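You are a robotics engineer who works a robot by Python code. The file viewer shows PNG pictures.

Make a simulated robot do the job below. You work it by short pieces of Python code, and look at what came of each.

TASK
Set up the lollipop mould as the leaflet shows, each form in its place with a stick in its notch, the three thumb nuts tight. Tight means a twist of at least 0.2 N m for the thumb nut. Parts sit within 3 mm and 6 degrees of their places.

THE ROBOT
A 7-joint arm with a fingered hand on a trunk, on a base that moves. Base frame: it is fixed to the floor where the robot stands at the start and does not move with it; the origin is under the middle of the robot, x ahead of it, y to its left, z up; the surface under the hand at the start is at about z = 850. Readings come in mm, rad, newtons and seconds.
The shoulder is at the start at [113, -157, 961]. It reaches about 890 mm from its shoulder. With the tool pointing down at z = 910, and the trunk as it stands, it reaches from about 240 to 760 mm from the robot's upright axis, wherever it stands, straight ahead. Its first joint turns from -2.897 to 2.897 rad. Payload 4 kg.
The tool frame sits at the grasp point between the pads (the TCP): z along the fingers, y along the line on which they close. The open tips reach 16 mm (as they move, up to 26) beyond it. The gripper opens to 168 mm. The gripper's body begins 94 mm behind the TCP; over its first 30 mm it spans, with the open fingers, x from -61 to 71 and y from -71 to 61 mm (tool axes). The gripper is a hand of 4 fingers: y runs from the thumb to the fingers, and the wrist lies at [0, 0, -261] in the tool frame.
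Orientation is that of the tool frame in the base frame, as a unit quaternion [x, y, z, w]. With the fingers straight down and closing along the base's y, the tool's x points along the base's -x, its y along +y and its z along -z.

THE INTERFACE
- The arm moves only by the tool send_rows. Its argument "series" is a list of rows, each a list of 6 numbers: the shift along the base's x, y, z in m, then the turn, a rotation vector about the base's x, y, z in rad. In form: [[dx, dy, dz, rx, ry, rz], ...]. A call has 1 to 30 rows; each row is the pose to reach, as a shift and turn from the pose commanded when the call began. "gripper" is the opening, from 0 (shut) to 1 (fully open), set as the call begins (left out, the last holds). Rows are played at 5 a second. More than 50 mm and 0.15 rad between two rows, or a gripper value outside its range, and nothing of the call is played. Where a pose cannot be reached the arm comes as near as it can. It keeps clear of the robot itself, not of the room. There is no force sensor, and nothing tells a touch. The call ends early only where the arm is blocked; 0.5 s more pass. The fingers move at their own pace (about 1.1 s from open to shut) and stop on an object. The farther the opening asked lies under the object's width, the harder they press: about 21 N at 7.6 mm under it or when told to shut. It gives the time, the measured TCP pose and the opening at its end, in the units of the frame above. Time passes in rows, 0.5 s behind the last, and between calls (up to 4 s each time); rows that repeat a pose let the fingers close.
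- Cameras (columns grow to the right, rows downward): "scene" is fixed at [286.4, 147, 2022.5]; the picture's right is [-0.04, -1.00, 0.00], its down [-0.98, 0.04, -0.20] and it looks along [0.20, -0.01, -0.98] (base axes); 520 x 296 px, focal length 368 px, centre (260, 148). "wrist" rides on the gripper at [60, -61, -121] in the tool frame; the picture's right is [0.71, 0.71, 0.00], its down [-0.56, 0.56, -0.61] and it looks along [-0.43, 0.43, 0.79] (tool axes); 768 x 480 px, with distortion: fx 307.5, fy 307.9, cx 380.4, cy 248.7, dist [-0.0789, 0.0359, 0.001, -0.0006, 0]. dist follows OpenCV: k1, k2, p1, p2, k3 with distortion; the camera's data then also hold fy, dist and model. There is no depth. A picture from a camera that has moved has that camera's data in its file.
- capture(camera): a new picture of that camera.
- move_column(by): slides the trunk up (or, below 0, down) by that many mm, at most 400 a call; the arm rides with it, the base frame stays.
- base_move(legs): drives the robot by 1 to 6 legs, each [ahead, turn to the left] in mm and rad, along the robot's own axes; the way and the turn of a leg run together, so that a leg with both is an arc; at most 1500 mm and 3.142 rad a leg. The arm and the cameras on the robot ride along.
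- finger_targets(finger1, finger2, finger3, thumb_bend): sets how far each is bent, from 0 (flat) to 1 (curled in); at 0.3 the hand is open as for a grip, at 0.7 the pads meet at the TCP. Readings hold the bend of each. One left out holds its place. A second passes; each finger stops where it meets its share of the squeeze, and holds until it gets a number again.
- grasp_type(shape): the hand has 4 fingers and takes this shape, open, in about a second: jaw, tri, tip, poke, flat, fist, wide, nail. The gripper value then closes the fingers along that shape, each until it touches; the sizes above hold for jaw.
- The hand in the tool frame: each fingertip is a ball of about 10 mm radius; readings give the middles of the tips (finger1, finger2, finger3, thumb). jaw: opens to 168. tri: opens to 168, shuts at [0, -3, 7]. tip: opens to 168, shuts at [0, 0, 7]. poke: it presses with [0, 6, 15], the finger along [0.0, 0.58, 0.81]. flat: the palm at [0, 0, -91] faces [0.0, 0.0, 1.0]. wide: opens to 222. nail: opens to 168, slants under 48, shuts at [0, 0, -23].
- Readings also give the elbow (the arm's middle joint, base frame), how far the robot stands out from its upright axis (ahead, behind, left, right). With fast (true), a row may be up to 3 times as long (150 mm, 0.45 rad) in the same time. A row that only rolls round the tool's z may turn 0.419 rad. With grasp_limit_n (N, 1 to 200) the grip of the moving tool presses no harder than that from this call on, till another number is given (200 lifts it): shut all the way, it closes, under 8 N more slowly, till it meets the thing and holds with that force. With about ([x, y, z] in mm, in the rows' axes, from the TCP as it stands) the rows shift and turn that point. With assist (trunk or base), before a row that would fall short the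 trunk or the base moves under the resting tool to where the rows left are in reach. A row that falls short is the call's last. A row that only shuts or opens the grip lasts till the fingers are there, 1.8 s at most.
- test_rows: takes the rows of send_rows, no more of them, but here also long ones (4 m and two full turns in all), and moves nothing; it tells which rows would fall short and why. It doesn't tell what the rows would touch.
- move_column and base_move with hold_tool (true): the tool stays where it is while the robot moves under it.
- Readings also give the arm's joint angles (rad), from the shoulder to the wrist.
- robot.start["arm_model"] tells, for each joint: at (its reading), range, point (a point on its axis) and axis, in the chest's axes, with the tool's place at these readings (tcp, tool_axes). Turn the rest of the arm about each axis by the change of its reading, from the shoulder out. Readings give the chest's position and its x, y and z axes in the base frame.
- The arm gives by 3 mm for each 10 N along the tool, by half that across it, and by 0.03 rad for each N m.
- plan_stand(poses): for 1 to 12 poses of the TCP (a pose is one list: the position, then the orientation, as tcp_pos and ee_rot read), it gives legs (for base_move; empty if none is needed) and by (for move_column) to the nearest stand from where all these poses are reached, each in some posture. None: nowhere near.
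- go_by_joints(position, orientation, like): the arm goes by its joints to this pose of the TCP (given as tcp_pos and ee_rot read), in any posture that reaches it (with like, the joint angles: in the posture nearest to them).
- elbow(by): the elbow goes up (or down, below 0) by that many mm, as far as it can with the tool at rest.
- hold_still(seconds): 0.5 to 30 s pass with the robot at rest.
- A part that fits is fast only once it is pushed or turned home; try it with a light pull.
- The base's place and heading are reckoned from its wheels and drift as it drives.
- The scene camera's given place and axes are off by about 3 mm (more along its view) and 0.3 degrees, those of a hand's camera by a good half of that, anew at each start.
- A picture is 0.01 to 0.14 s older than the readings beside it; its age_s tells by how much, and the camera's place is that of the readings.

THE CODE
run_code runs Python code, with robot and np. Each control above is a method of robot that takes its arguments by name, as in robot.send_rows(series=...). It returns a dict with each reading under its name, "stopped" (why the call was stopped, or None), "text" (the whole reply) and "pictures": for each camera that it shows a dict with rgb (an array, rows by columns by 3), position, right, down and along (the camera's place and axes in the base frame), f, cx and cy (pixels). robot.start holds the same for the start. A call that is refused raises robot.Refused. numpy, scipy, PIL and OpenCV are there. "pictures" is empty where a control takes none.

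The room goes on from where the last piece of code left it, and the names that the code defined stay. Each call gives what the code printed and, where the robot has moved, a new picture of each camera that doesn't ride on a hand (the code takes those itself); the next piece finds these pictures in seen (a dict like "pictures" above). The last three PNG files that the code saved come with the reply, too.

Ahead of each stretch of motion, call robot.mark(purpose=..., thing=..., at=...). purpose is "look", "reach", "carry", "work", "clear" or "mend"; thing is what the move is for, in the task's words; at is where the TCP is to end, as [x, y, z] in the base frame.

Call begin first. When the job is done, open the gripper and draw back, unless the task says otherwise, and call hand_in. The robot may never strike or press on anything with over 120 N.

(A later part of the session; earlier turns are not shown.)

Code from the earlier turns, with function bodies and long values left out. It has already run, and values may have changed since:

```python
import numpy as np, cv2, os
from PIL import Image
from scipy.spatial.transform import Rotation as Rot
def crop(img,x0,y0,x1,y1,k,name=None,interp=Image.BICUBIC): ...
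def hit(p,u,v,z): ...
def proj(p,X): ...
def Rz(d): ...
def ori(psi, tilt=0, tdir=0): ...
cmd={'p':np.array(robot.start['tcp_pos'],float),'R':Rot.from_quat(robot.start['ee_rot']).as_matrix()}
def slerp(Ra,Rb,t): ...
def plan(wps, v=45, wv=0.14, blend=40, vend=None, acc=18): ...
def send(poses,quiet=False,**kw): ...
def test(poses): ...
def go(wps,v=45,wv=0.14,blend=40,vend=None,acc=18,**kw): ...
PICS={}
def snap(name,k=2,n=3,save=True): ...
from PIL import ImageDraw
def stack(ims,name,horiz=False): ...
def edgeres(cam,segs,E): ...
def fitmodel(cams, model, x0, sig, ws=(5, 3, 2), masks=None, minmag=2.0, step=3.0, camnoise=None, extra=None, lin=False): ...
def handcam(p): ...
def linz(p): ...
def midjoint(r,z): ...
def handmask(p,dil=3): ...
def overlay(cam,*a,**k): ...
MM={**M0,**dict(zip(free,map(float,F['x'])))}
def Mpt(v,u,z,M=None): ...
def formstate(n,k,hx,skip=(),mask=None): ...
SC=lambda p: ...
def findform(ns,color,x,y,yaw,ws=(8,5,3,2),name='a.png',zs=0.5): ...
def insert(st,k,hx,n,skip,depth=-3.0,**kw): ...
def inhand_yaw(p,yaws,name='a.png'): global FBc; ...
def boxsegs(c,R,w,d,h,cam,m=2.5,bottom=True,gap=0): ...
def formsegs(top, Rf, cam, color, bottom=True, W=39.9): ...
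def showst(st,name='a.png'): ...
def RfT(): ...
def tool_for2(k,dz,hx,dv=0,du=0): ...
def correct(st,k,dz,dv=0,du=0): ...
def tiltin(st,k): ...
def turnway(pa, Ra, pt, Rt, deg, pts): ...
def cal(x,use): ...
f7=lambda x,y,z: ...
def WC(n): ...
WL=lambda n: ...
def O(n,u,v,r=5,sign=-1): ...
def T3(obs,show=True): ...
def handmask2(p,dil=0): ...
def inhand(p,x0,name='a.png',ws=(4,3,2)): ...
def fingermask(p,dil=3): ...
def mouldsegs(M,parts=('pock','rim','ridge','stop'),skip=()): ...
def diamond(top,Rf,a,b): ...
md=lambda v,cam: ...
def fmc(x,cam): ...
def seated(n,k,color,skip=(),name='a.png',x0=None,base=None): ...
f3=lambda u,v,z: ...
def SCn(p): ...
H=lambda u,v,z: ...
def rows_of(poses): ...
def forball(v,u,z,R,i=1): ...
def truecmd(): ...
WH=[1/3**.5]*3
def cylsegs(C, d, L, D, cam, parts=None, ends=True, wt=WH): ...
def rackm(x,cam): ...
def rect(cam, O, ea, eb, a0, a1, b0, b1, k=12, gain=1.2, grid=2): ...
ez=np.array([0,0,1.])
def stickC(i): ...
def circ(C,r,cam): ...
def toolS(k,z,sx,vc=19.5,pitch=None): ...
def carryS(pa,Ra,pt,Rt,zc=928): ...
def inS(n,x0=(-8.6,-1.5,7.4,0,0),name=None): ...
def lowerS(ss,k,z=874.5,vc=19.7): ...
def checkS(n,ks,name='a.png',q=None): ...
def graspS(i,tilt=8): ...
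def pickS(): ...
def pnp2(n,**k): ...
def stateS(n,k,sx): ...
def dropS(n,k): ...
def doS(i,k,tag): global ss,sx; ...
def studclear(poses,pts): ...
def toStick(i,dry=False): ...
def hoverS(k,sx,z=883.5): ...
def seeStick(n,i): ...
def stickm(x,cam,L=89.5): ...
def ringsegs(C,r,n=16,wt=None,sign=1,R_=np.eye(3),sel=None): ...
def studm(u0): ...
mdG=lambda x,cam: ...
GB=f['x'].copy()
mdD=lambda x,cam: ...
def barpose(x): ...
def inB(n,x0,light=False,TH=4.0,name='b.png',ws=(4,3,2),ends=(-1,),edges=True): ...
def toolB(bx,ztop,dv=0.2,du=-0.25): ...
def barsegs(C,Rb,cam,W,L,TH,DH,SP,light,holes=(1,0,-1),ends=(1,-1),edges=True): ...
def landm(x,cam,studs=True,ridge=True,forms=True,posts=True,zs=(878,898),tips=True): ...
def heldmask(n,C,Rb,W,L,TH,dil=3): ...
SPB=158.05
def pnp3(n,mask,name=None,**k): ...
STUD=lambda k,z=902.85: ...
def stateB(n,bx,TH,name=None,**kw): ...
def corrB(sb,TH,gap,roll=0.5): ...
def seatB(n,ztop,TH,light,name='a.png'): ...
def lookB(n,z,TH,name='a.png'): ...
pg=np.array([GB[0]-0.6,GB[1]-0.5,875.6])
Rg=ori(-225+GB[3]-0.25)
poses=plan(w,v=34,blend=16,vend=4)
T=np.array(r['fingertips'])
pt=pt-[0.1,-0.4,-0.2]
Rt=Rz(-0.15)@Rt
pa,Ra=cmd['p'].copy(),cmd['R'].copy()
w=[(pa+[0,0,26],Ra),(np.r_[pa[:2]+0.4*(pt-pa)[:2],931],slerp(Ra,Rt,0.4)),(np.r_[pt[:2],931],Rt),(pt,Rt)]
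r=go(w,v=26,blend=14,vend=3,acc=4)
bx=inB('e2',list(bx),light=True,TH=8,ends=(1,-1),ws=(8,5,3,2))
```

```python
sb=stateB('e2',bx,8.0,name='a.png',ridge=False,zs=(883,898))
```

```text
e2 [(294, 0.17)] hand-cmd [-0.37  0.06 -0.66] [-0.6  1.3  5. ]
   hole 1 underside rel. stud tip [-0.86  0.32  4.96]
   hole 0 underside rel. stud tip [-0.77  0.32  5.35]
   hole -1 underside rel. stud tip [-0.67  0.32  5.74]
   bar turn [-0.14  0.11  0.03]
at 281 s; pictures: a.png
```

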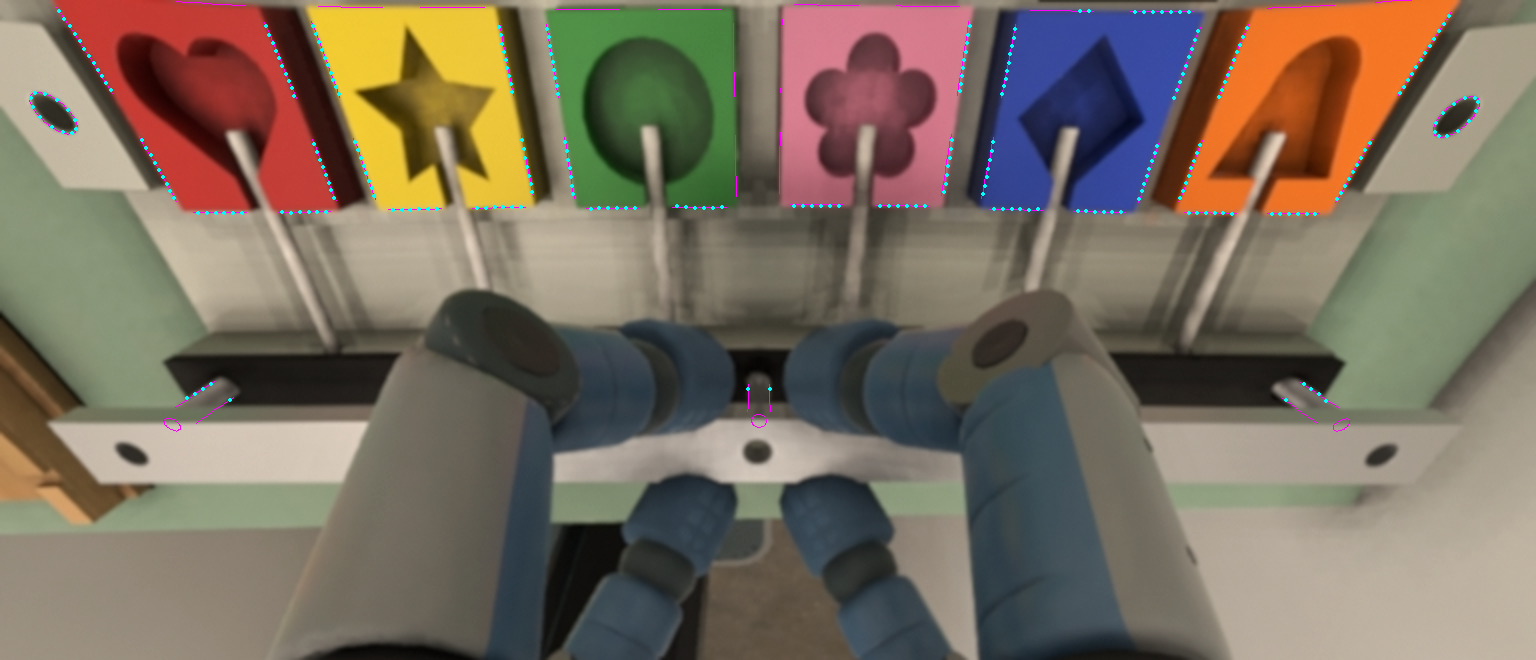

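```python
p0=cmd['p']+[0.3,-0.4,0]; Rn=cmd['R'].copy()
r=send([(p0+[0,0,-d],Rn) for d in (1.8,3.8,5.4,7.0,9.2,12.0)]); print(r['fingertips'])
p=snap('e3',save=False); bx=inB('e3',list(bx),light=True,TH=8,ends=(1,-1),ws=(8,5,3,2)); sb=stateB('e3',bx,8.0,ridge=False,zs=(883,898))
```

```text
t 282.6 stop None tcp [ 445.  -214.4  908.2] err [-0.8  0.9 -0.8] [1.5 0.8 7.3] gap 27.9 q [0.4  0.16 0.08 2.32 0.01 0.76 1.81] chest [-3.7, -13.6, 1097.1]
[[21.9, 0.1, 6.2], [-0.1, 22.0, 6.0], [-22.2, -0.1, 5.9], [0.5, -22.0, 5.1]]
e3 bar in hand [0.01, 0.17, -4.18, -0.09, -0.08, 0.11] [0.03, 0.08, 0.03, 0.02, 0.15, 0.02] [(496, 0.09)]
e3 [(355, 0.15)] hand-cmd [ 0.83 -0.36  0.06] [-1.2  0.8  5.1]
   hole 1 underside rel. stud tip [ 0.61 -0.5  -6.42]
   hole 0 underside rel. stud tip [ 0.64 -0.5  -5.94]
   hole -1 underside rel. stud tip [ 0.68 -0.5  -5.46]
   bar turn [-0.17  0.39  0.01]
at 283 s; pictures: scene, b.png
```

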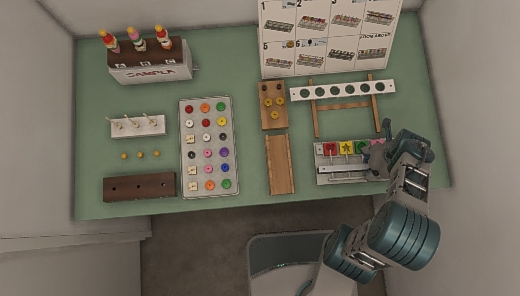

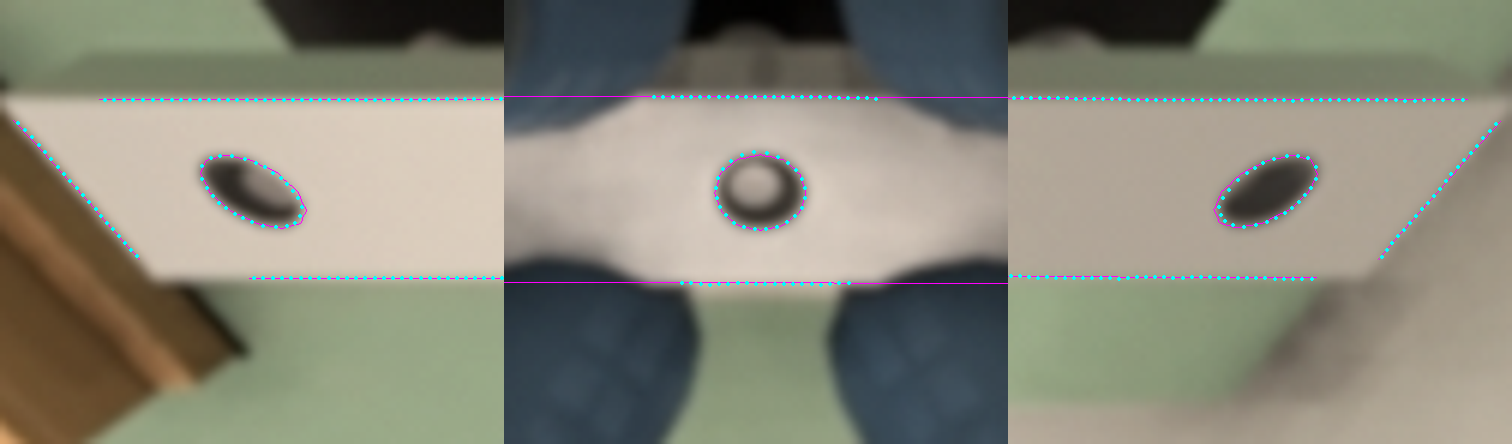

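```python
pn=cmd['p']+[-0.5,0.3,-15.6]
r=go([(pn,cmd['R'])],v=5,vend=2,acc=4); print(r['fingertips'])
p=snap('e4',save=False); bx=inB('e4',list(bx),light=True,TH=8,ends=(1,-1),ws=(8,5,3,2),name=None); sb=stateB('e4',bx,8.0,ridge=False,zs=(891,900))
robot.mark(purpose='clear',thing='grey bar',at=[float(x) for x in pn+[0,0,36]])
r=send([(cmd['p']+[0,0,0.5],cmd['R']),(cmd['p']+[0,0,1.5],cmd['R'])],gripper=0.275); print(r['fingertips'])
p=snap('e5'); c=lookB('e5',889,8)
```

```text
t 283.9 stop None tcp [ 445.4 -215.2  893.3] err [ 0.1 -0.2 -0.1] [ 0.7 -1.   7.3] gap 28.0 q [0.39 0.16 0.12 2.34 0.   0.69 1.81] chest [-3.8, -13.6, 1097.1]
[[21.9, 0.1, 6.2], [-0.1, 22.0, 6.0], [-22.2, -0.1, 5.9], [0.5, -22.0, 5.1]]
e4 bar in hand [-0.08, 0.14, -4.11, 0.07, -0.86, 0.07] [0.03, 0.09, 0.04, 0.03, 0.14, 0.02] [(497, 0.07)]
e4 [(287, 0.19)] hand-cmd [ 0.39 -0.04  0.09] [-1.8  1.5  5.4]
   hole 1 underside rel. stud tip [ -0.24   0.11 -21.56]
   hole 0 underside rel. stud tip [ -0.28   0.11 -21.44]
   hole -1 underside rel. stud tip [ -0.32   0.11 -21.32]
   bar turn [-0.04 -0.35 -0.01]
t 285.4 stop None tcp [ 445.9 -214.6  896.1] err [0.6 0.4 1.2] [1.5 0.8 7.3] gap 49.3 q [0.4  0.16 0.11 2.33 0.   0.7  1.81] chest [-4.0, -13.5, 1097.1]
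[[34.6, -0.1, 6.7], [0.5, 32.8, 7.0], [-34.8, -0.1, 6.8], [-0.2, -35.4, 6.5]]
[[ 0.8 -0.1  0.  -2.1  2.   0.5]] [(337, 0.21)]
at 286 s; pictures: scene, e5.png, a.png
```

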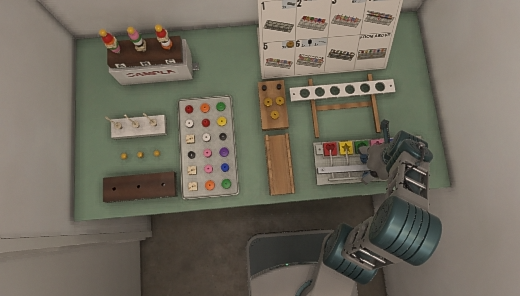

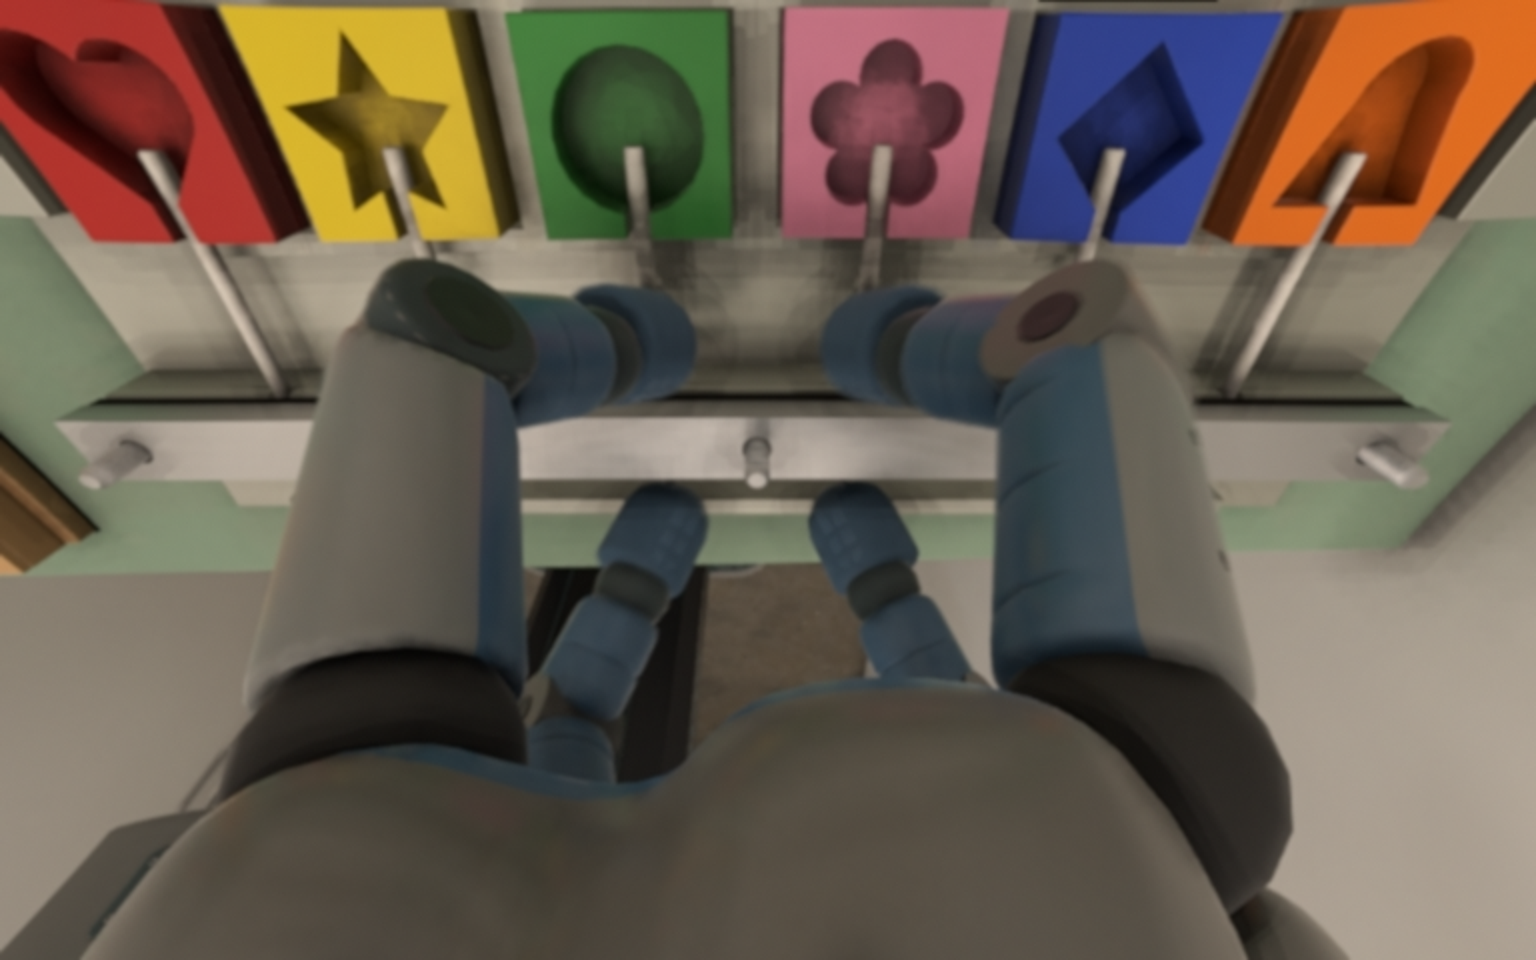

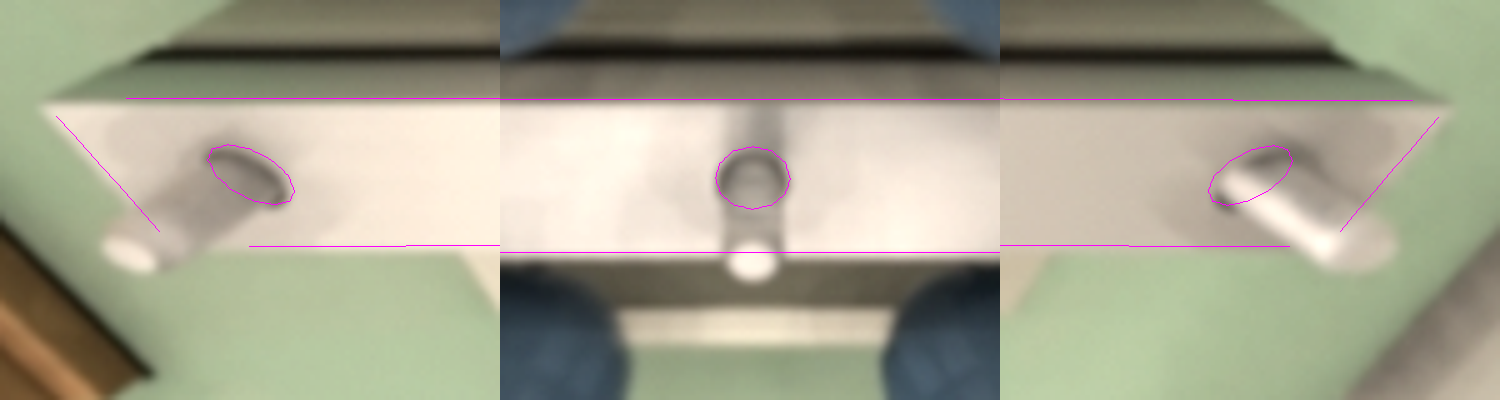

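```python
ims=[]
for n in ('r7','s1','s0','s4','b1','L2','g1','o1','g2'):
    c=WC(n)
    for j,N in enumerate(((629,82,884),(672.6,100.4,884),(675.2,62.2,884))):
        X=np.array(N,float); 
        if (X-c['position'])@c['along']<30: continue
        u,v=proj(c,X)[0].round().astype(int)
        if 30<u<738 and 30<v<450 and not handmask(PICS[n],0)[v,u]:
            s=int(307*24/((X-c['position'])@c['along'])); a=np.pad(c['rgb'],((120,120),(120,120),(0,0)))
            im=Image.fromarray(a[v+120-s:v+120+s,u+120-s:u+120+s]).resize((320,320),Image.BICUBIC); d=ImageDraw.Draw(im); vv=c['position']-X
            d.text((3,3),f'{n} nut{j} elev {np.degrees(np.arcsin(vv[2]/np.linalg.norm(vv))):.0f}',fill=(255,255,255)); ims.append(im)
o=Image.new('RGB',(1600,320*((len(ims)+4)//5)))
for i,im in enumerate(ims): o.paste(im,(320*(i%5),320*(i//5)))
o.save('a.png')
Image.fromarray(PICS['L2']['rgb']).resize((1536,960),Image.BICUBIC).save('b.png')
```

```text
at 286 s; pictures: a.png, b.png
```

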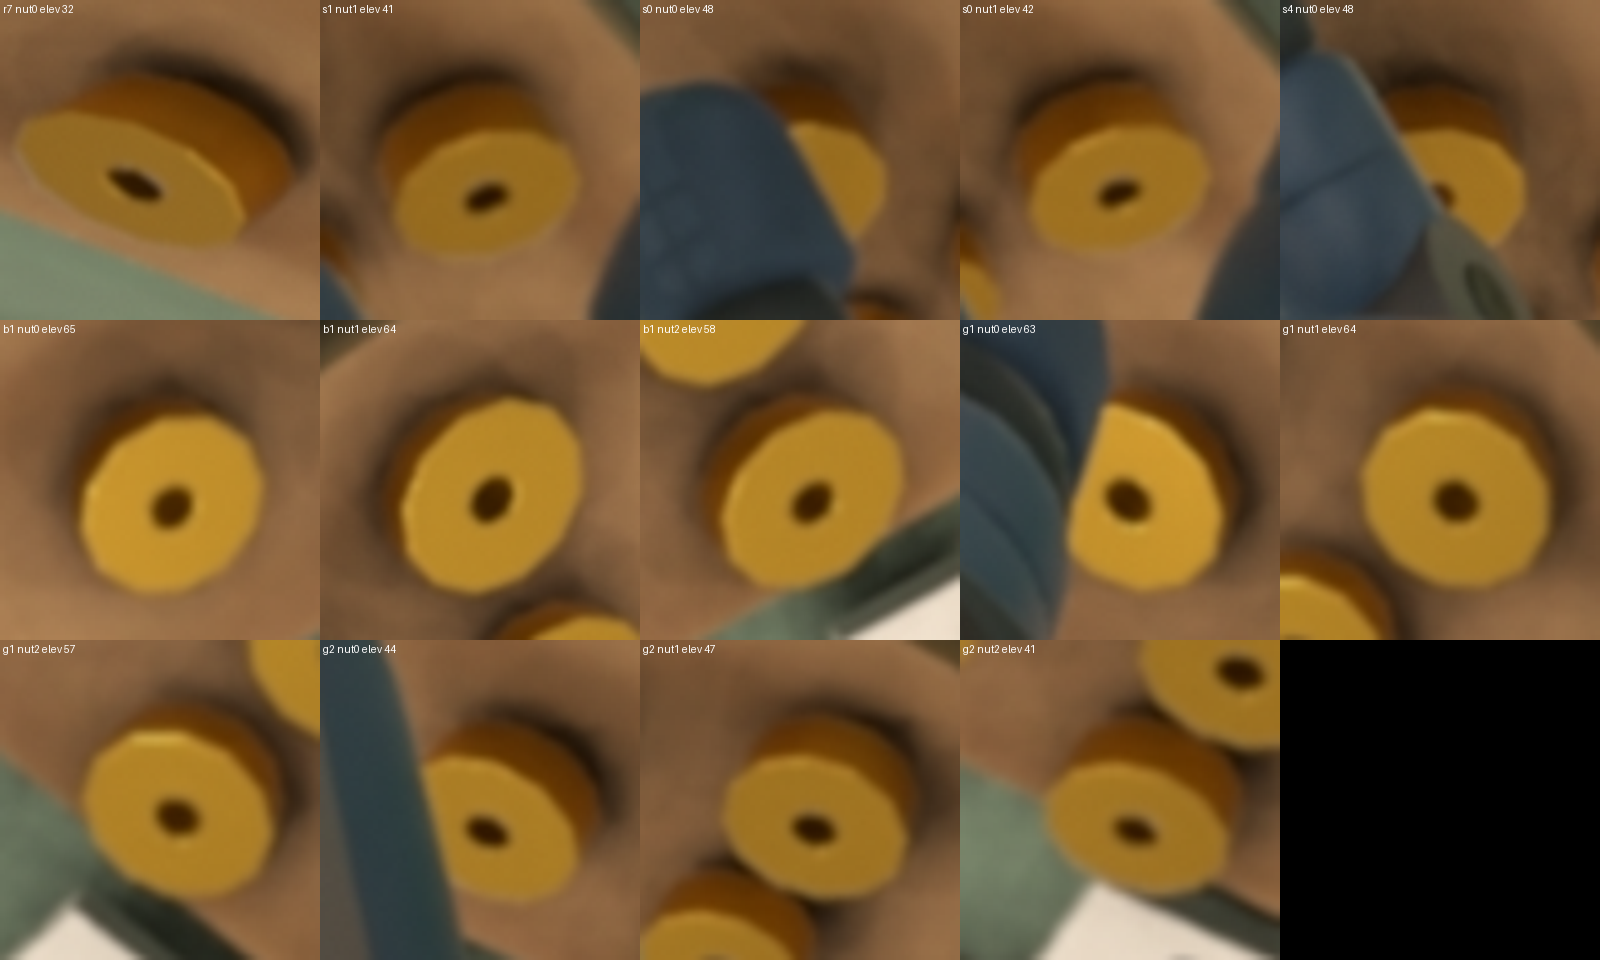

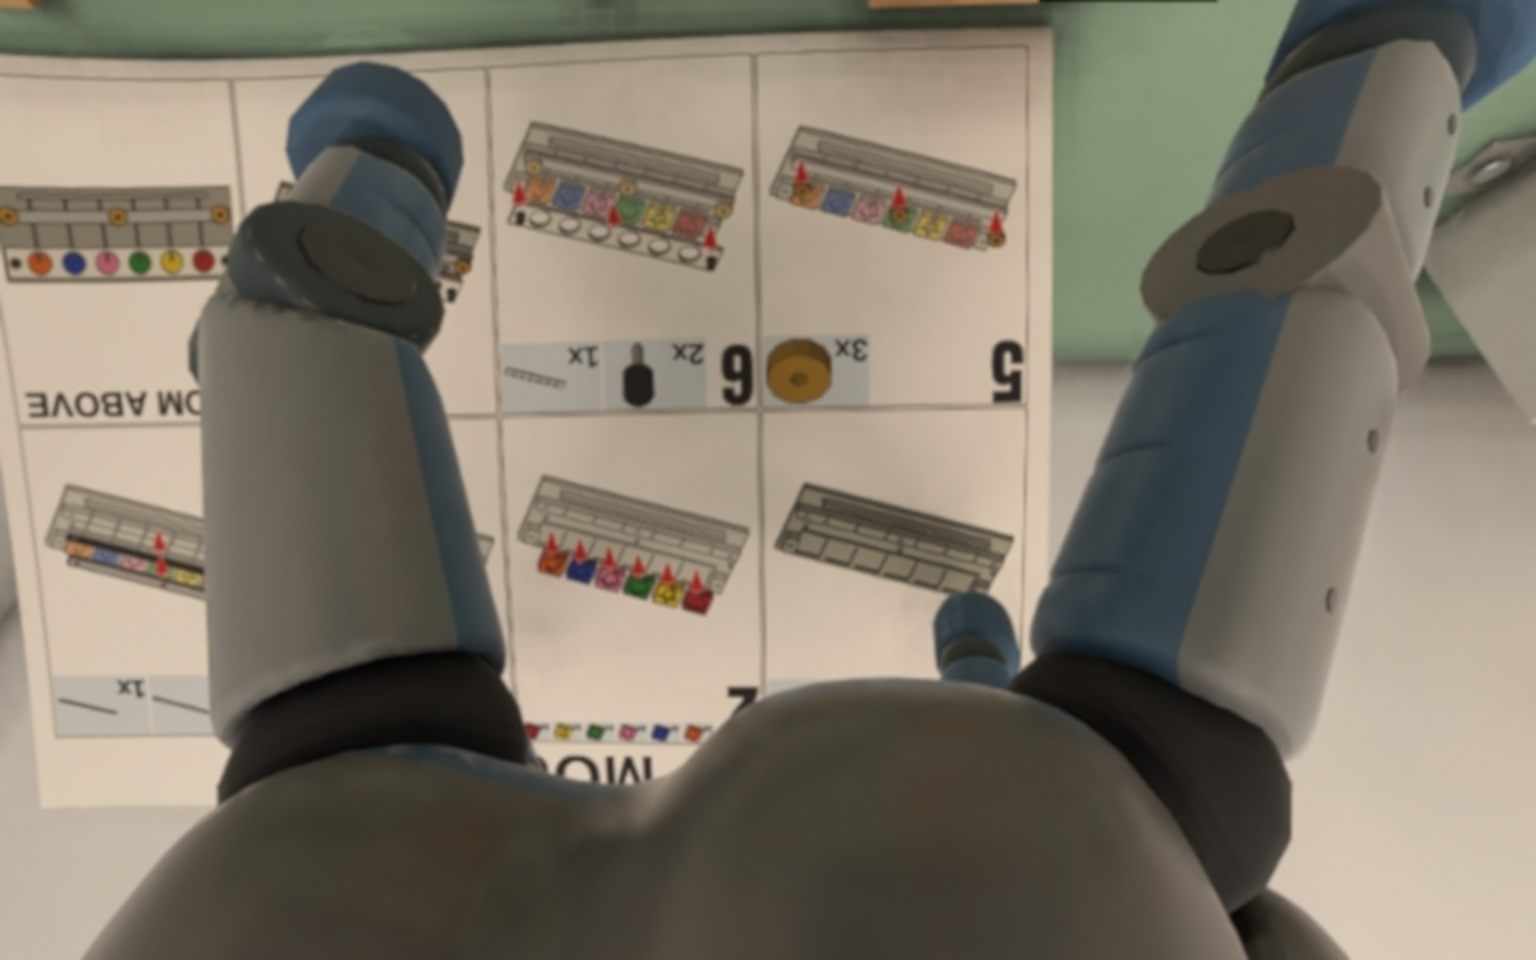

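```python
YEL=np.array([0.55,0.55,-1.1])/1.35
def nutsegs(C,Rn,cam,Rf,H,DH,ph,bottom=False,hole=True,wt=None):
    # C: middle of the top; Rf: across flats/2; ph: azimuth (deg) of a flat's normal in Rn
    out=[]; t=np.tan(np.pi/12)*Rf*0.7; wt=[0.45,0.75,-0.5] if wt is None else wt
    for i in range(12):
        a=np.radians(ph+30*i); n=Rn@[np.cos(a),np.sin(a),0]; b=Rn@[-np.sin(a),np.cos(a),0]; e=C+n*Rf
        out.append((e-b*t,e+b*t,wt,-n))
        if bottom:
            v=cam['position']-e; out.append((e-b*t-H*Rn[:,2],e+b*t-H*Rn[:,2],[1,0.3,-0.5] if v@n/np.linalg.norm(v)>0.25 else [0,0,0],-n))
    if hole: out+=ringsegs(C,DH/2,8,WH,-1,Rn)
    return out
def fitnut(cams,x0,sig,masks=None,phs=(0,10,20),bottom=True):
    best=None
    for ph in phs:
        md=lambda x,cam:nutsegs(np.array(x[:3]),np.eye(3),cam,x[3],x[4],x[5],x[6],bottom)
        f=fitmodel(cams,md,[*x0,ph],[*sig,10],ws=(4,3,2),masks=masks,step=1.5,minmag=0.7)
        f['score']=sum(np.sum(np.abs(edgeres(c,md(f['x'],c),E))<0.2) for c,E in zip(f['cams'],f['E'])); f['md']=md
        if best is None or f['score']>best['score']: best=f
    print(best['x'].round(2).tolist(),best['sd'].round(2).tolist(),best['rms']); return best
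ims=[]
for N in ((631.5,84.4,890),(675,102.7,890),(677.6,64.5,890)):
    ns=['g1','g2']; f=fitnut([WL(n) for n in ns],[*N,14.3,15,7],[3,3,3,1,3,1],[handmask(PICS[n],1) for n in ns])
    ims.append(overlay(f['cams'][1],f['md'](f['x'],f['cams'][1]),E=f['E'][1],k=6,pad=10))
f=fitnut([WL('r7')],[627.6,81.3,889,14.4,15,7],[3,3,0.5,1,3,1]); ims.append(overlay(f['cams'][0],f['md'](f['x'],f['cams'][0]),E=f['E'][0],k=6,pad=10))
stack(ims,'a.png',horiz=True)
```

```text
[631.23, 83.49, 889.78, 12.95, 9.43, 6.78, -0.77] [0.08, 0.17, 0.27, 0.07, 0.21, 0.16, 2.03] [(71, 0.11), (41, 0.41)]
[674.64, 102.98, 890.67, 12.99, 9.2, 6.64, 16.9] [0.08, 0.15, 0.23, 0.05, 0.22, 0.18, 1.92] [(69, 0.18), (72, 0.31)]
[677.08, 65.55, 890.39, 13.07, 9.21, 6.38, -5.56] [0.09, 0.2, 0.25, 0.06, 0.23, 0.2, 2.21] [(68, 0.14), (57, 0.26)]
[628.61, 82.38, 889.03, 13.44, 15.0, 6.5, -1.14] [0.22, 0.77, 0.48, 0.09, 3.0, 0.18, 2.51] [(64, 0.18)]
at 286 s; pictures: a.png
```

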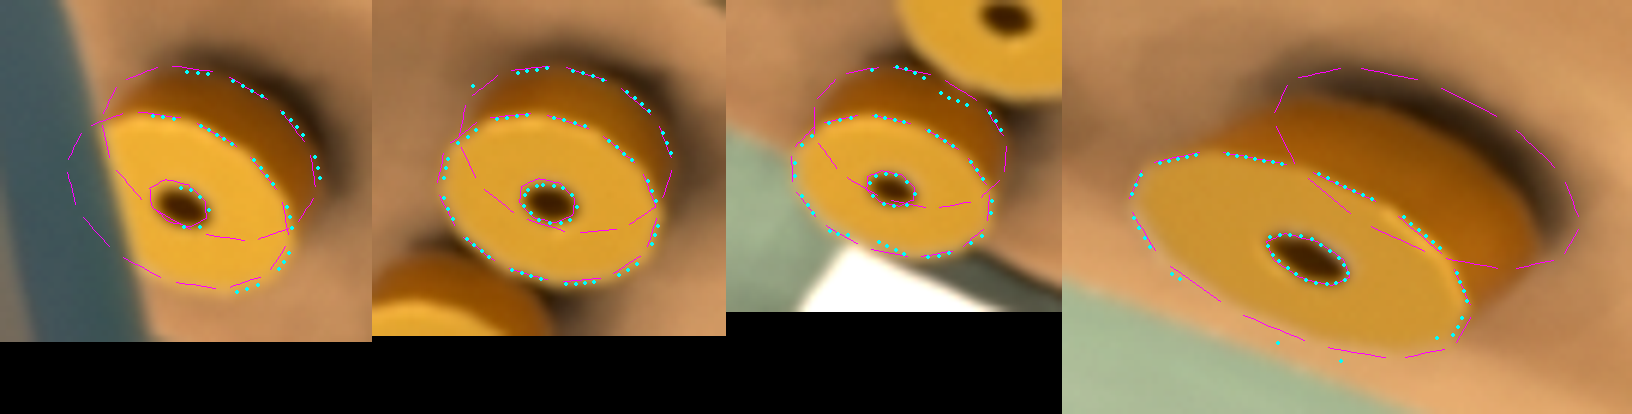

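```python
c=WC('d0'); crop(PICS['d0']['rgb'],0,30,120,190,6,'b.png')
c=WC('s1'); B=hit(c,371,241,850); print(B)
B2=hit(c,453,174.5,850); print(B2); d=(B2-B)/np.linalg.norm(B2-B)
a=rect(c,np.r_[B[:2],0],d,ez,-10,100,845,900,k=8,gain=1.4,grid=4); a.save('a.png')
```

```text
[591.94488914  37.96868636 850.        ]
[589.13336727 122.11587385 850.        ]
at 286 s; pictures: b.png, a.png
```

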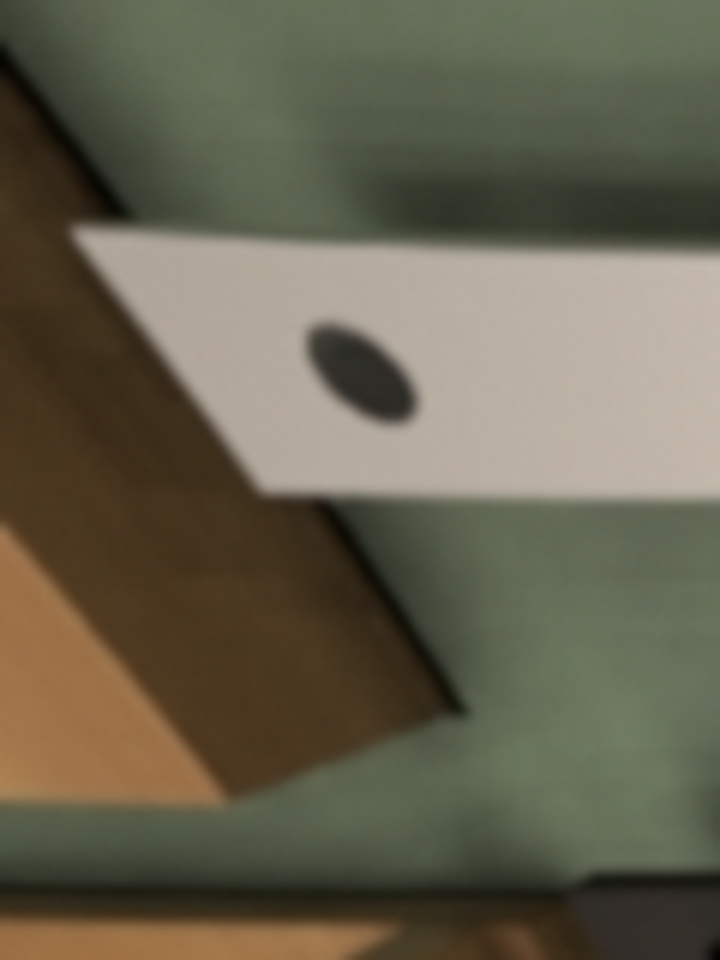

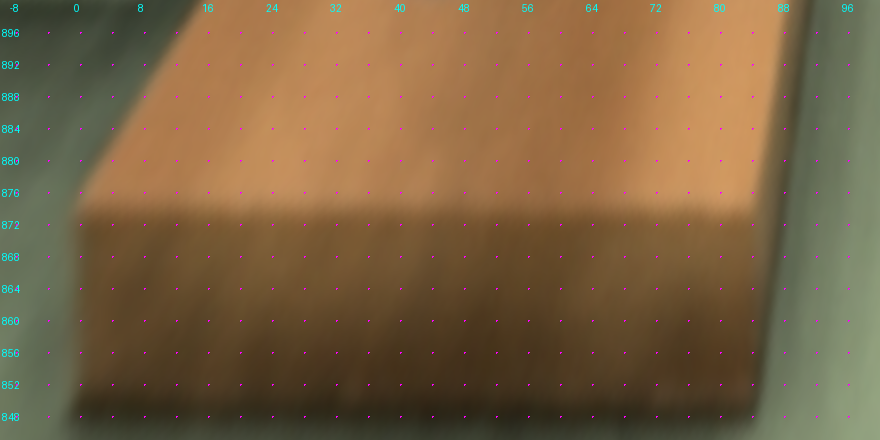

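```python
a=crop(PICS['L2']['rgb'],245,160,445,210,8); b=crop(PICS['L2']['rgb'],375,55,520,135,8)
stack([a,b],'a.png')
ims=[]
for n in ('r7','r10','r11','r13'):
    c=WC(n); u,v=proj(c,[628.6,82.4,882])[0].round().astype(int); g=(np.clip(PICS[n]['rgb']/255.,0,1)**0.55*255).astype(np.uint8); g=np.pad(g,((80,80),(80,80),(0,0)))
    ims.append(Image.fromarray(g[v+80-40:v+80+40,u+80-50:u+80+50]).resize((500,400),Image.BICUBIC))
stack(ims[:3],'b.png',horiz=True)
```

```text
at 286 s; pictures: a.png, b.png
```

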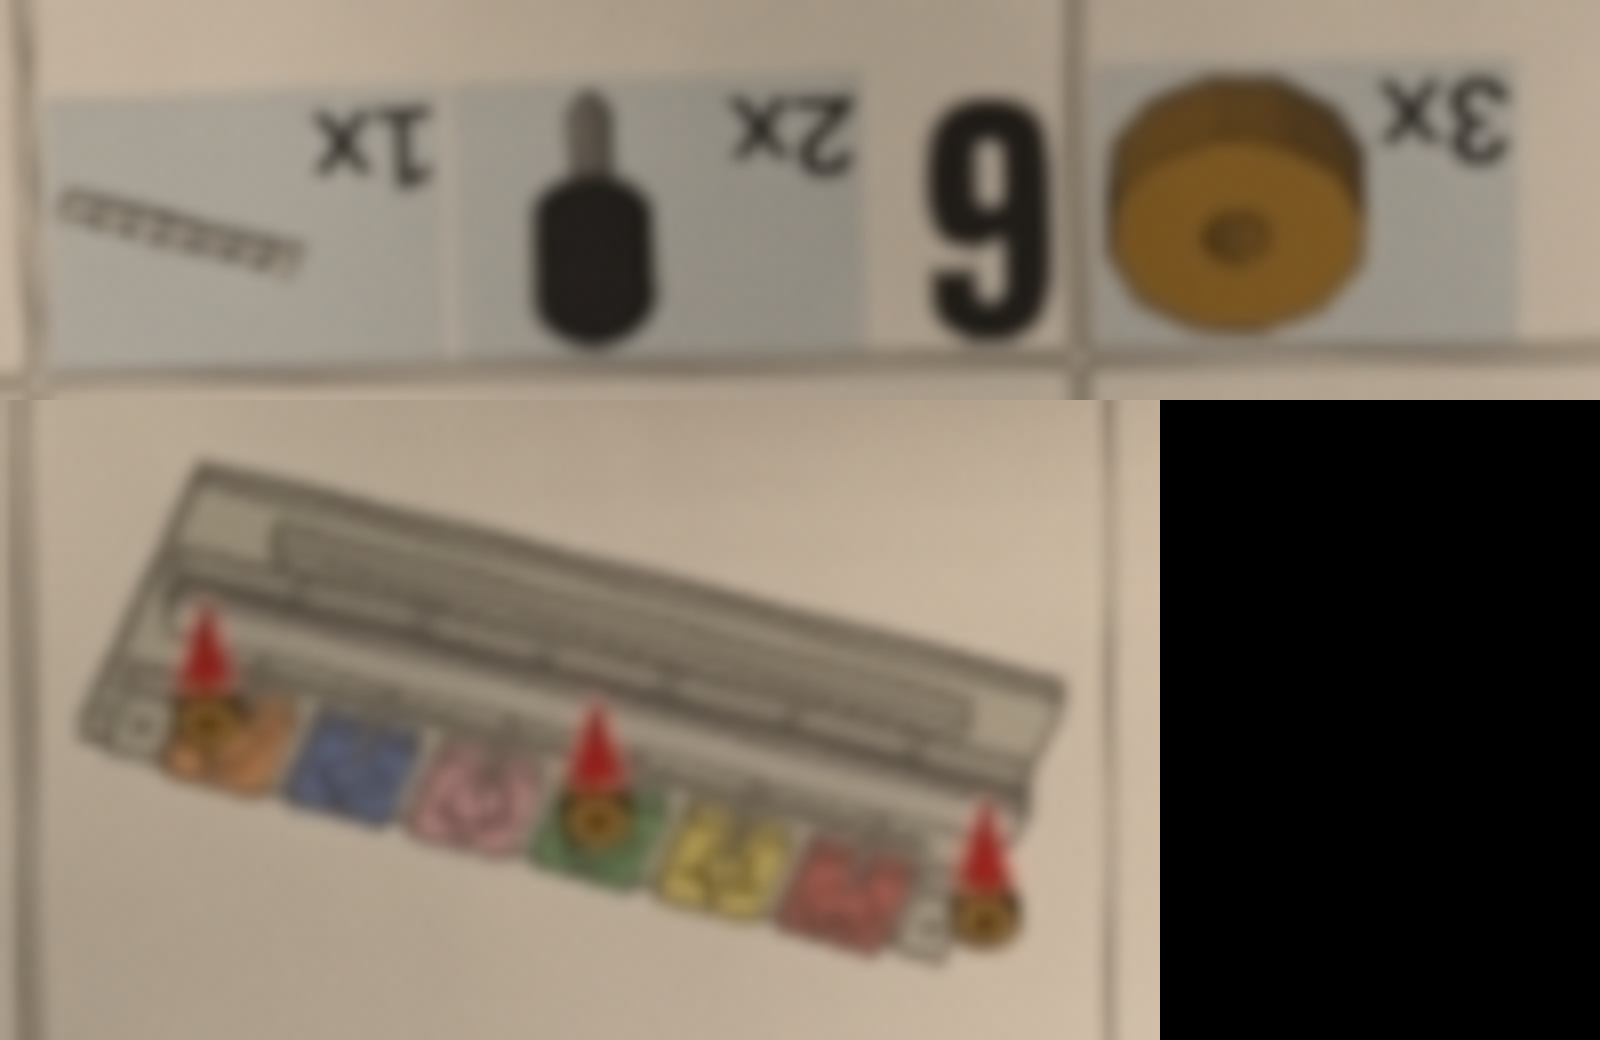

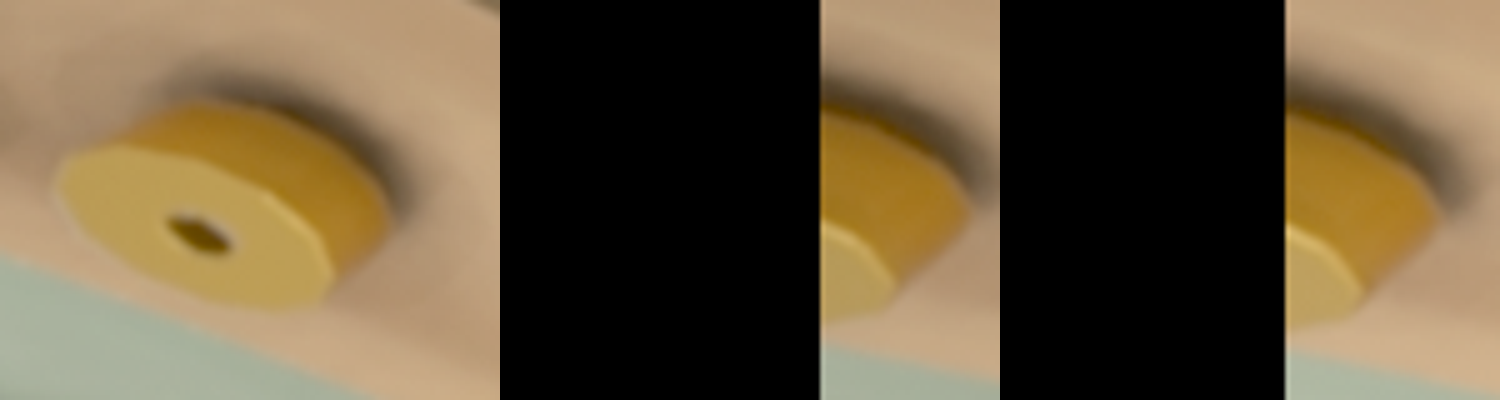

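```python
NUT=[np.array([628.7,82.0,890]),np.array([672.1,100.7,890]),np.array([674.6,63.3,890])]
PIN=[np.array([725.5,62,890.]),np.array([724.5,109,890.])]
def cyld(X,C,r,z0):
    dr=np.maximum(0,np.linalg.norm(X[:,:2]-C[:2],axis=1)-r); dz=np.maximum(0,np.maximum(X[:,2]-C[2],z0-X[:,2])); return np.hypot(dr,dz)
def fclear(C,az,r0,zb,obs):
    M=midjoint(r0,6.8); t=np.linspace(0,1,25); d=1e9
    for k in range(4):
        a=np.radians(az+90*k); e=np.array([np.cos(a),np.sin(a),0])
        X=np.r_[C[:2],0]+np.outer(r0+t*(M[0]-r0),e)+np.outer(zb+t*(6.8-M[1]),ez)
        for O,r in obs: d=min(d,(cyld(X,O,r,874)-10).min())
    return d
for i,rest in ((0,(1,2)),(1,(0,2)),(2,(0,1)),(1,(2,)),(2,(1,)),(1,()),(2,())):
    obs=[(NUT[j],14) for j in rest]+[(P,8) for P in PIN]
    res=[(round(fclear(NUT[i],az,26.5,886,obs),1),az) for az in range(0,90,3)]
    print(i,rest,sorted(res)[::-1][:4])
```

```text
0 (1, 2) [(np.float64(-1.1), 48), (np.float64(-1.4), 87), (np.float64(-1.5), 0), (np.float64(-2.2), 45)]
1 (0, 2) [(np.float64(0.6), 51), (np.float64(0.0), 54), (np.float64(-0.9), 48), (np.float64(-1.5), 57)]
2 (0, 1) [(np.float64(0.1), 45), (np.float64(-0.8), 42), (np.float64(-1.1), 48), (np.float64(-2.3), 51)]
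1 (2,) [(np.float64(2.1), 48), (np.float64(1.5), 51), (np.float64(0.7), 45), (np.float64(0.0), 54)]
2 (1,) [(np.float64(2.1), 48), (np.float64(1.5), 51), (np.float64(0.7), 45), (np.float64(0.0), 54)]
1 () [(np.float64(13.6), 45), (np.float64(13.5), 66), (np.float64(13.5), 63), (np.float64(13.5), 42)]
2 () [(np.float64(14.3), 51), (np.float64(14.3), 48), (np.float64(14.3), 36), (np.float64(14.1), 39)]
at 286 s; pictures: none, as the robot has not moved
```

```python
Rg=ori(-39); ph=np.r_[NUT[1][:2],922.]; pa,Ra=cmd['p'].copy(),cmd['R'].copy()
robot.mark(purpose='reach',thing='thumb nut',at=[float(ph[0]),float(ph[1]),893.])
go([(np.r_[pa[:2],918],Ra)],v=20,vend=18)
pa=cmd['p'].copy()
wps=turnway(pa,Ra,ph,Rg,185.5,[(0.06,pa+[8,10,12]),(0.95,np.r_[ph[:2]+[-12,-16],930]),(1.0,ph)])
poses=plan(wps,v=45,wv=0.148,blend=25,vend=10); print(len(poses),test(poses).split('\n')[0],studclear([(pa,Ra)]+poses,[(33,0,7),(-33,0,7),(0,33,7),(0,-33,7)]))
r=send(poses,gripper=0.2); print(r['fingertips'])
p=snap('n0')
```

```text
t 287.5 stop None tcp [ 446.5 -214.7  918. ] err [1.2 0.3 0. ] [ 0.7 -1.   7.3] gap 45.2 q [0.39 0.16 0.05 2.31 0.01 0.79 1.8 ] chest [-3.9, -13.5, 1097.1]
26 every row is in reach 8.072655063076986
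t 293.2 stop None tcp [671.5 100.8 922.9] err [-0.6  0.1  0.9] [ 0.6 -4.4  5.5] gap 33.6 q [ 0.15 -0.43  0.7   1.32  0.    1.12 -0.61] chest [-3.0, -12.6, 1095.6]
[[25.8, 0.1, 6.4], [0.4, 25.6, 7.8], [-26.6, 0.1, 6.0], [0.1, -25.9, 6.2]]
at 293 s; pictures: scene, n0.png
```

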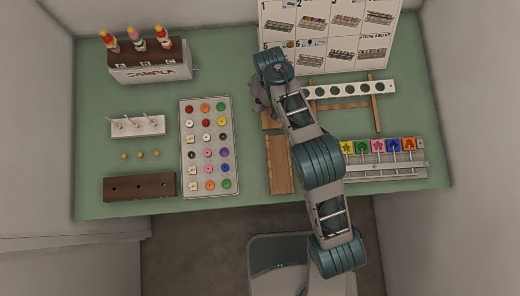

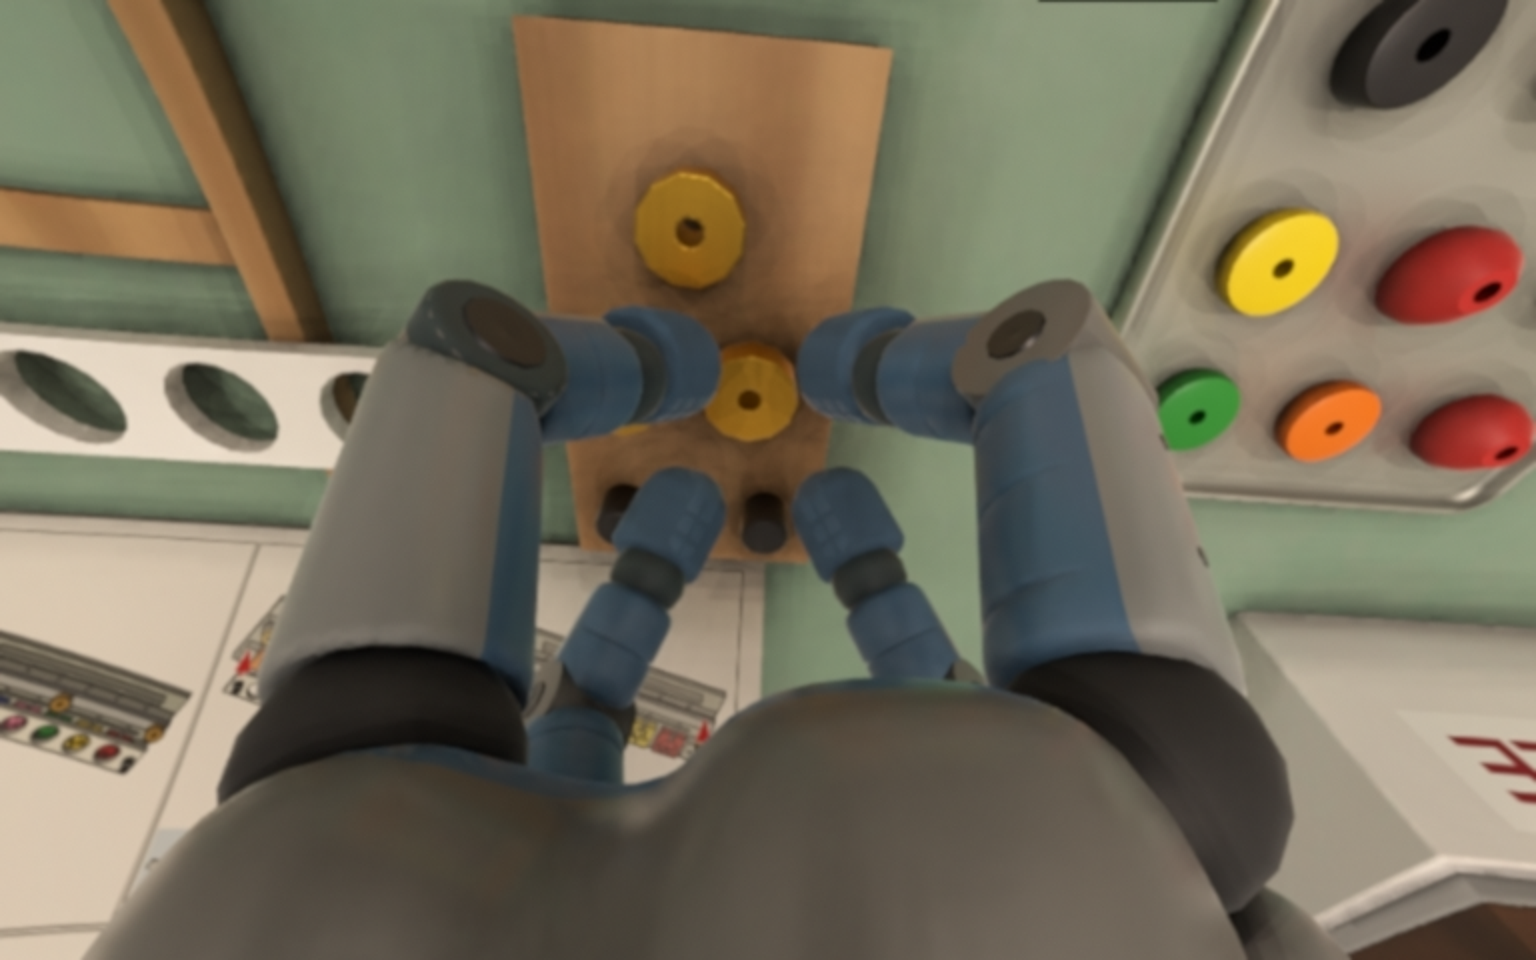

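```python
ims=[]
f=fitnut([WL('n0'),WL('s1'),WL('s9')],[672.5,100,890,13.3,9.6,6.7],[3,3,3,1,1,1],[fingermask(PICS[n],3) if n=='n0' else handmask(PICS[n],1) for n in ('n0','s1','s9')],bottom=False); N2=f['x'].copy()
ims.append(overlay(f['cams'][0],f['md'](f['x'],f['cams'][0]),E=f['E'][0],k=8,pad=14))
f=fitnut([WL('n0')],[629,82,N2[2],13.3,9.6,6.7],[3,3,0.01,1,1,1],bottom=False); N1=f['x'].copy()
ims.append(overlay(f['cams'][0],f['md'](f['x'],f['cams'][0]),E=f['E'][0],k=8,pad=14))
stack(ims,'a.png',horiz=True)
```

```text
[673.76, 98.5, 889.41, 13.16, 9.6, 6.54, 17.1] [0.14, 0.06, 0.2, 0.05, 1.0, 0.14, 1.83] [(67, 0.11), (42, 0.32), (0, 0)]
[630.01, 79.67, 889.41, 12.91, 9.6, 6.97, 28.25] [0.04, 0.04, 0.01, 0.04, 1.0, 0.1, 1.29] [(106, 0.22)]
at 293 s; pictures: a.png
```

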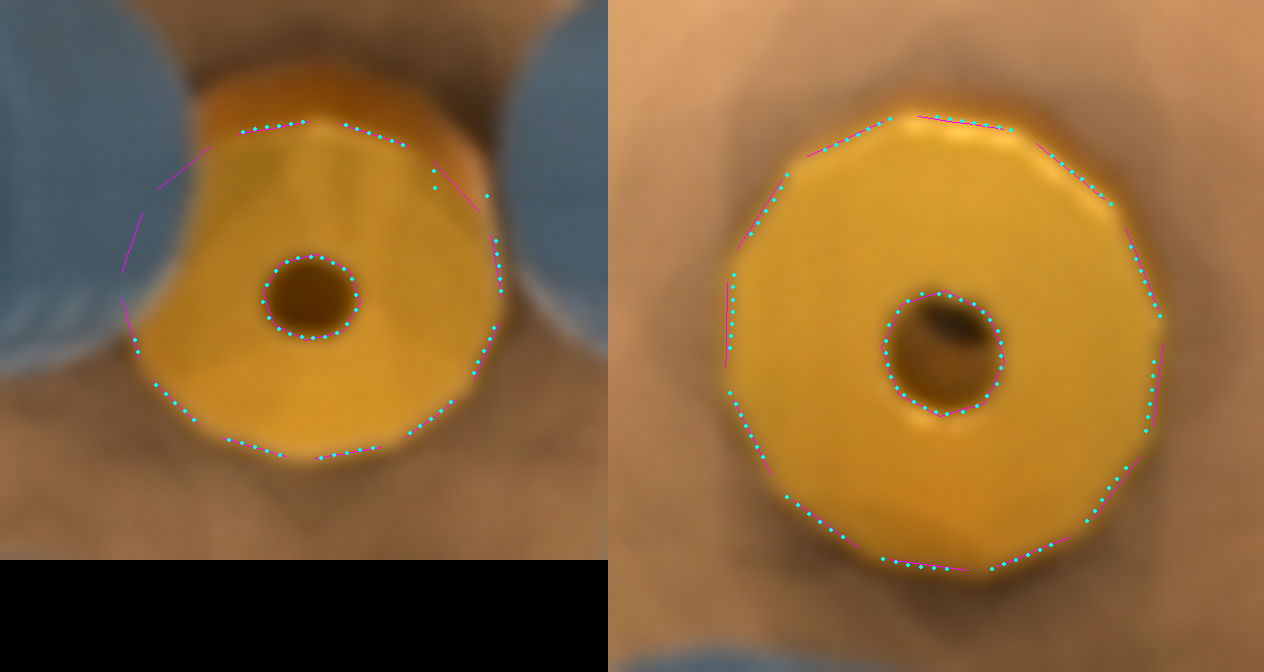

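```python
pg=np.r_[N2[:2],891.6]; Rg=ori(-40.5)
r=go([(pg+[0,0,12],Rg),(pg,Rg)],v=14,blend=8,vend=3); print(r['fingertips'])
r=send([(cmd['p'].copy(),cmd['R'])],gripper=0.0,grasp_limit_n=10); print(r['fingertips'])
p=snap('n1',save=False)
def inN(n,x0=(0,0,2.2),name='a.png',phs=(0,10,20),tilt=True):
    p=PICS[n]; c=linz(handcam(p)); best=None; F=np.diag([1.,-1,-1])
    md=lambda x,cam:nutsegs(np.array(x[:3]),Rot.from_rotvec(np.radians([x[3],x[4],0])).as_matrix()@F,cam,RF,9.6,6.7,x[5])
    for ph in phs:
        f=fitmodel([c],md,[*x0,0,0,ph],[2,2,1.0,2 if tilt else .01,2 if tilt else .01,10],ws=(4,3,2),masks=[fingermask(p,3)],step=1.2,minmag=0.7)
        f['score']=np.sum(np.abs(edgeres(c,md(f['x'],c),f['E'][0]))<0.2)
        if best is None or f['score']>best['score']: best=f
    print(n,'nut in hand',best['x'].round(2).tolist(),best['sd'].round(2).tolist(),best['rms'],best['score'])
    if name: overlay(c,md(best['x'],c),E=best['E'][0],box=(320,165,440,285),k=7,gain=1.4).save(name)
    return best['x']
RF=13.1
nx=inN('n1')
```

```text
t 294.6 stop None tcp [672.6  99.1 893.6] err [-1.2  0.6  2. ] [-2.6 -1.2  2.7] gap 34.0 q [ 0.15 -0.42  0.75  1.34  0.01  1.06 -0.59] chest [-4.1, -13.2, 1096.0]
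[[25.8, 0.1, 6.4], [0.4, 25.6, 7.8], [-26.6, 0.1, 6.0], [0.1, -25.9, 6.2]]
t 295.3 stop None tcp [673.   97.2 894.4] err [-0.8 -1.3  2.8] [-3.3 -3.1  2.7] gap 20.4 q [ 0.15 -0.42  0.75  1.34  0.01  1.06 -0.58] chest [-4.2, -13.3, 1095.9]
[[22.3, -0.9, 7.2], [-0.1, 22.4, 7.1], [-22.0, -0.2, 7.4], [0.1, -21.7, 7.7]]
n1 nut in hand [0.65, 0.13, 3.81, 0.69, 0.14, 26.54] [0.23, 0.25, 0.51, 0.64, 0.64, 1.52] [(99, 0.14)] 66
at 295 s; pictures: scene, a.png
```

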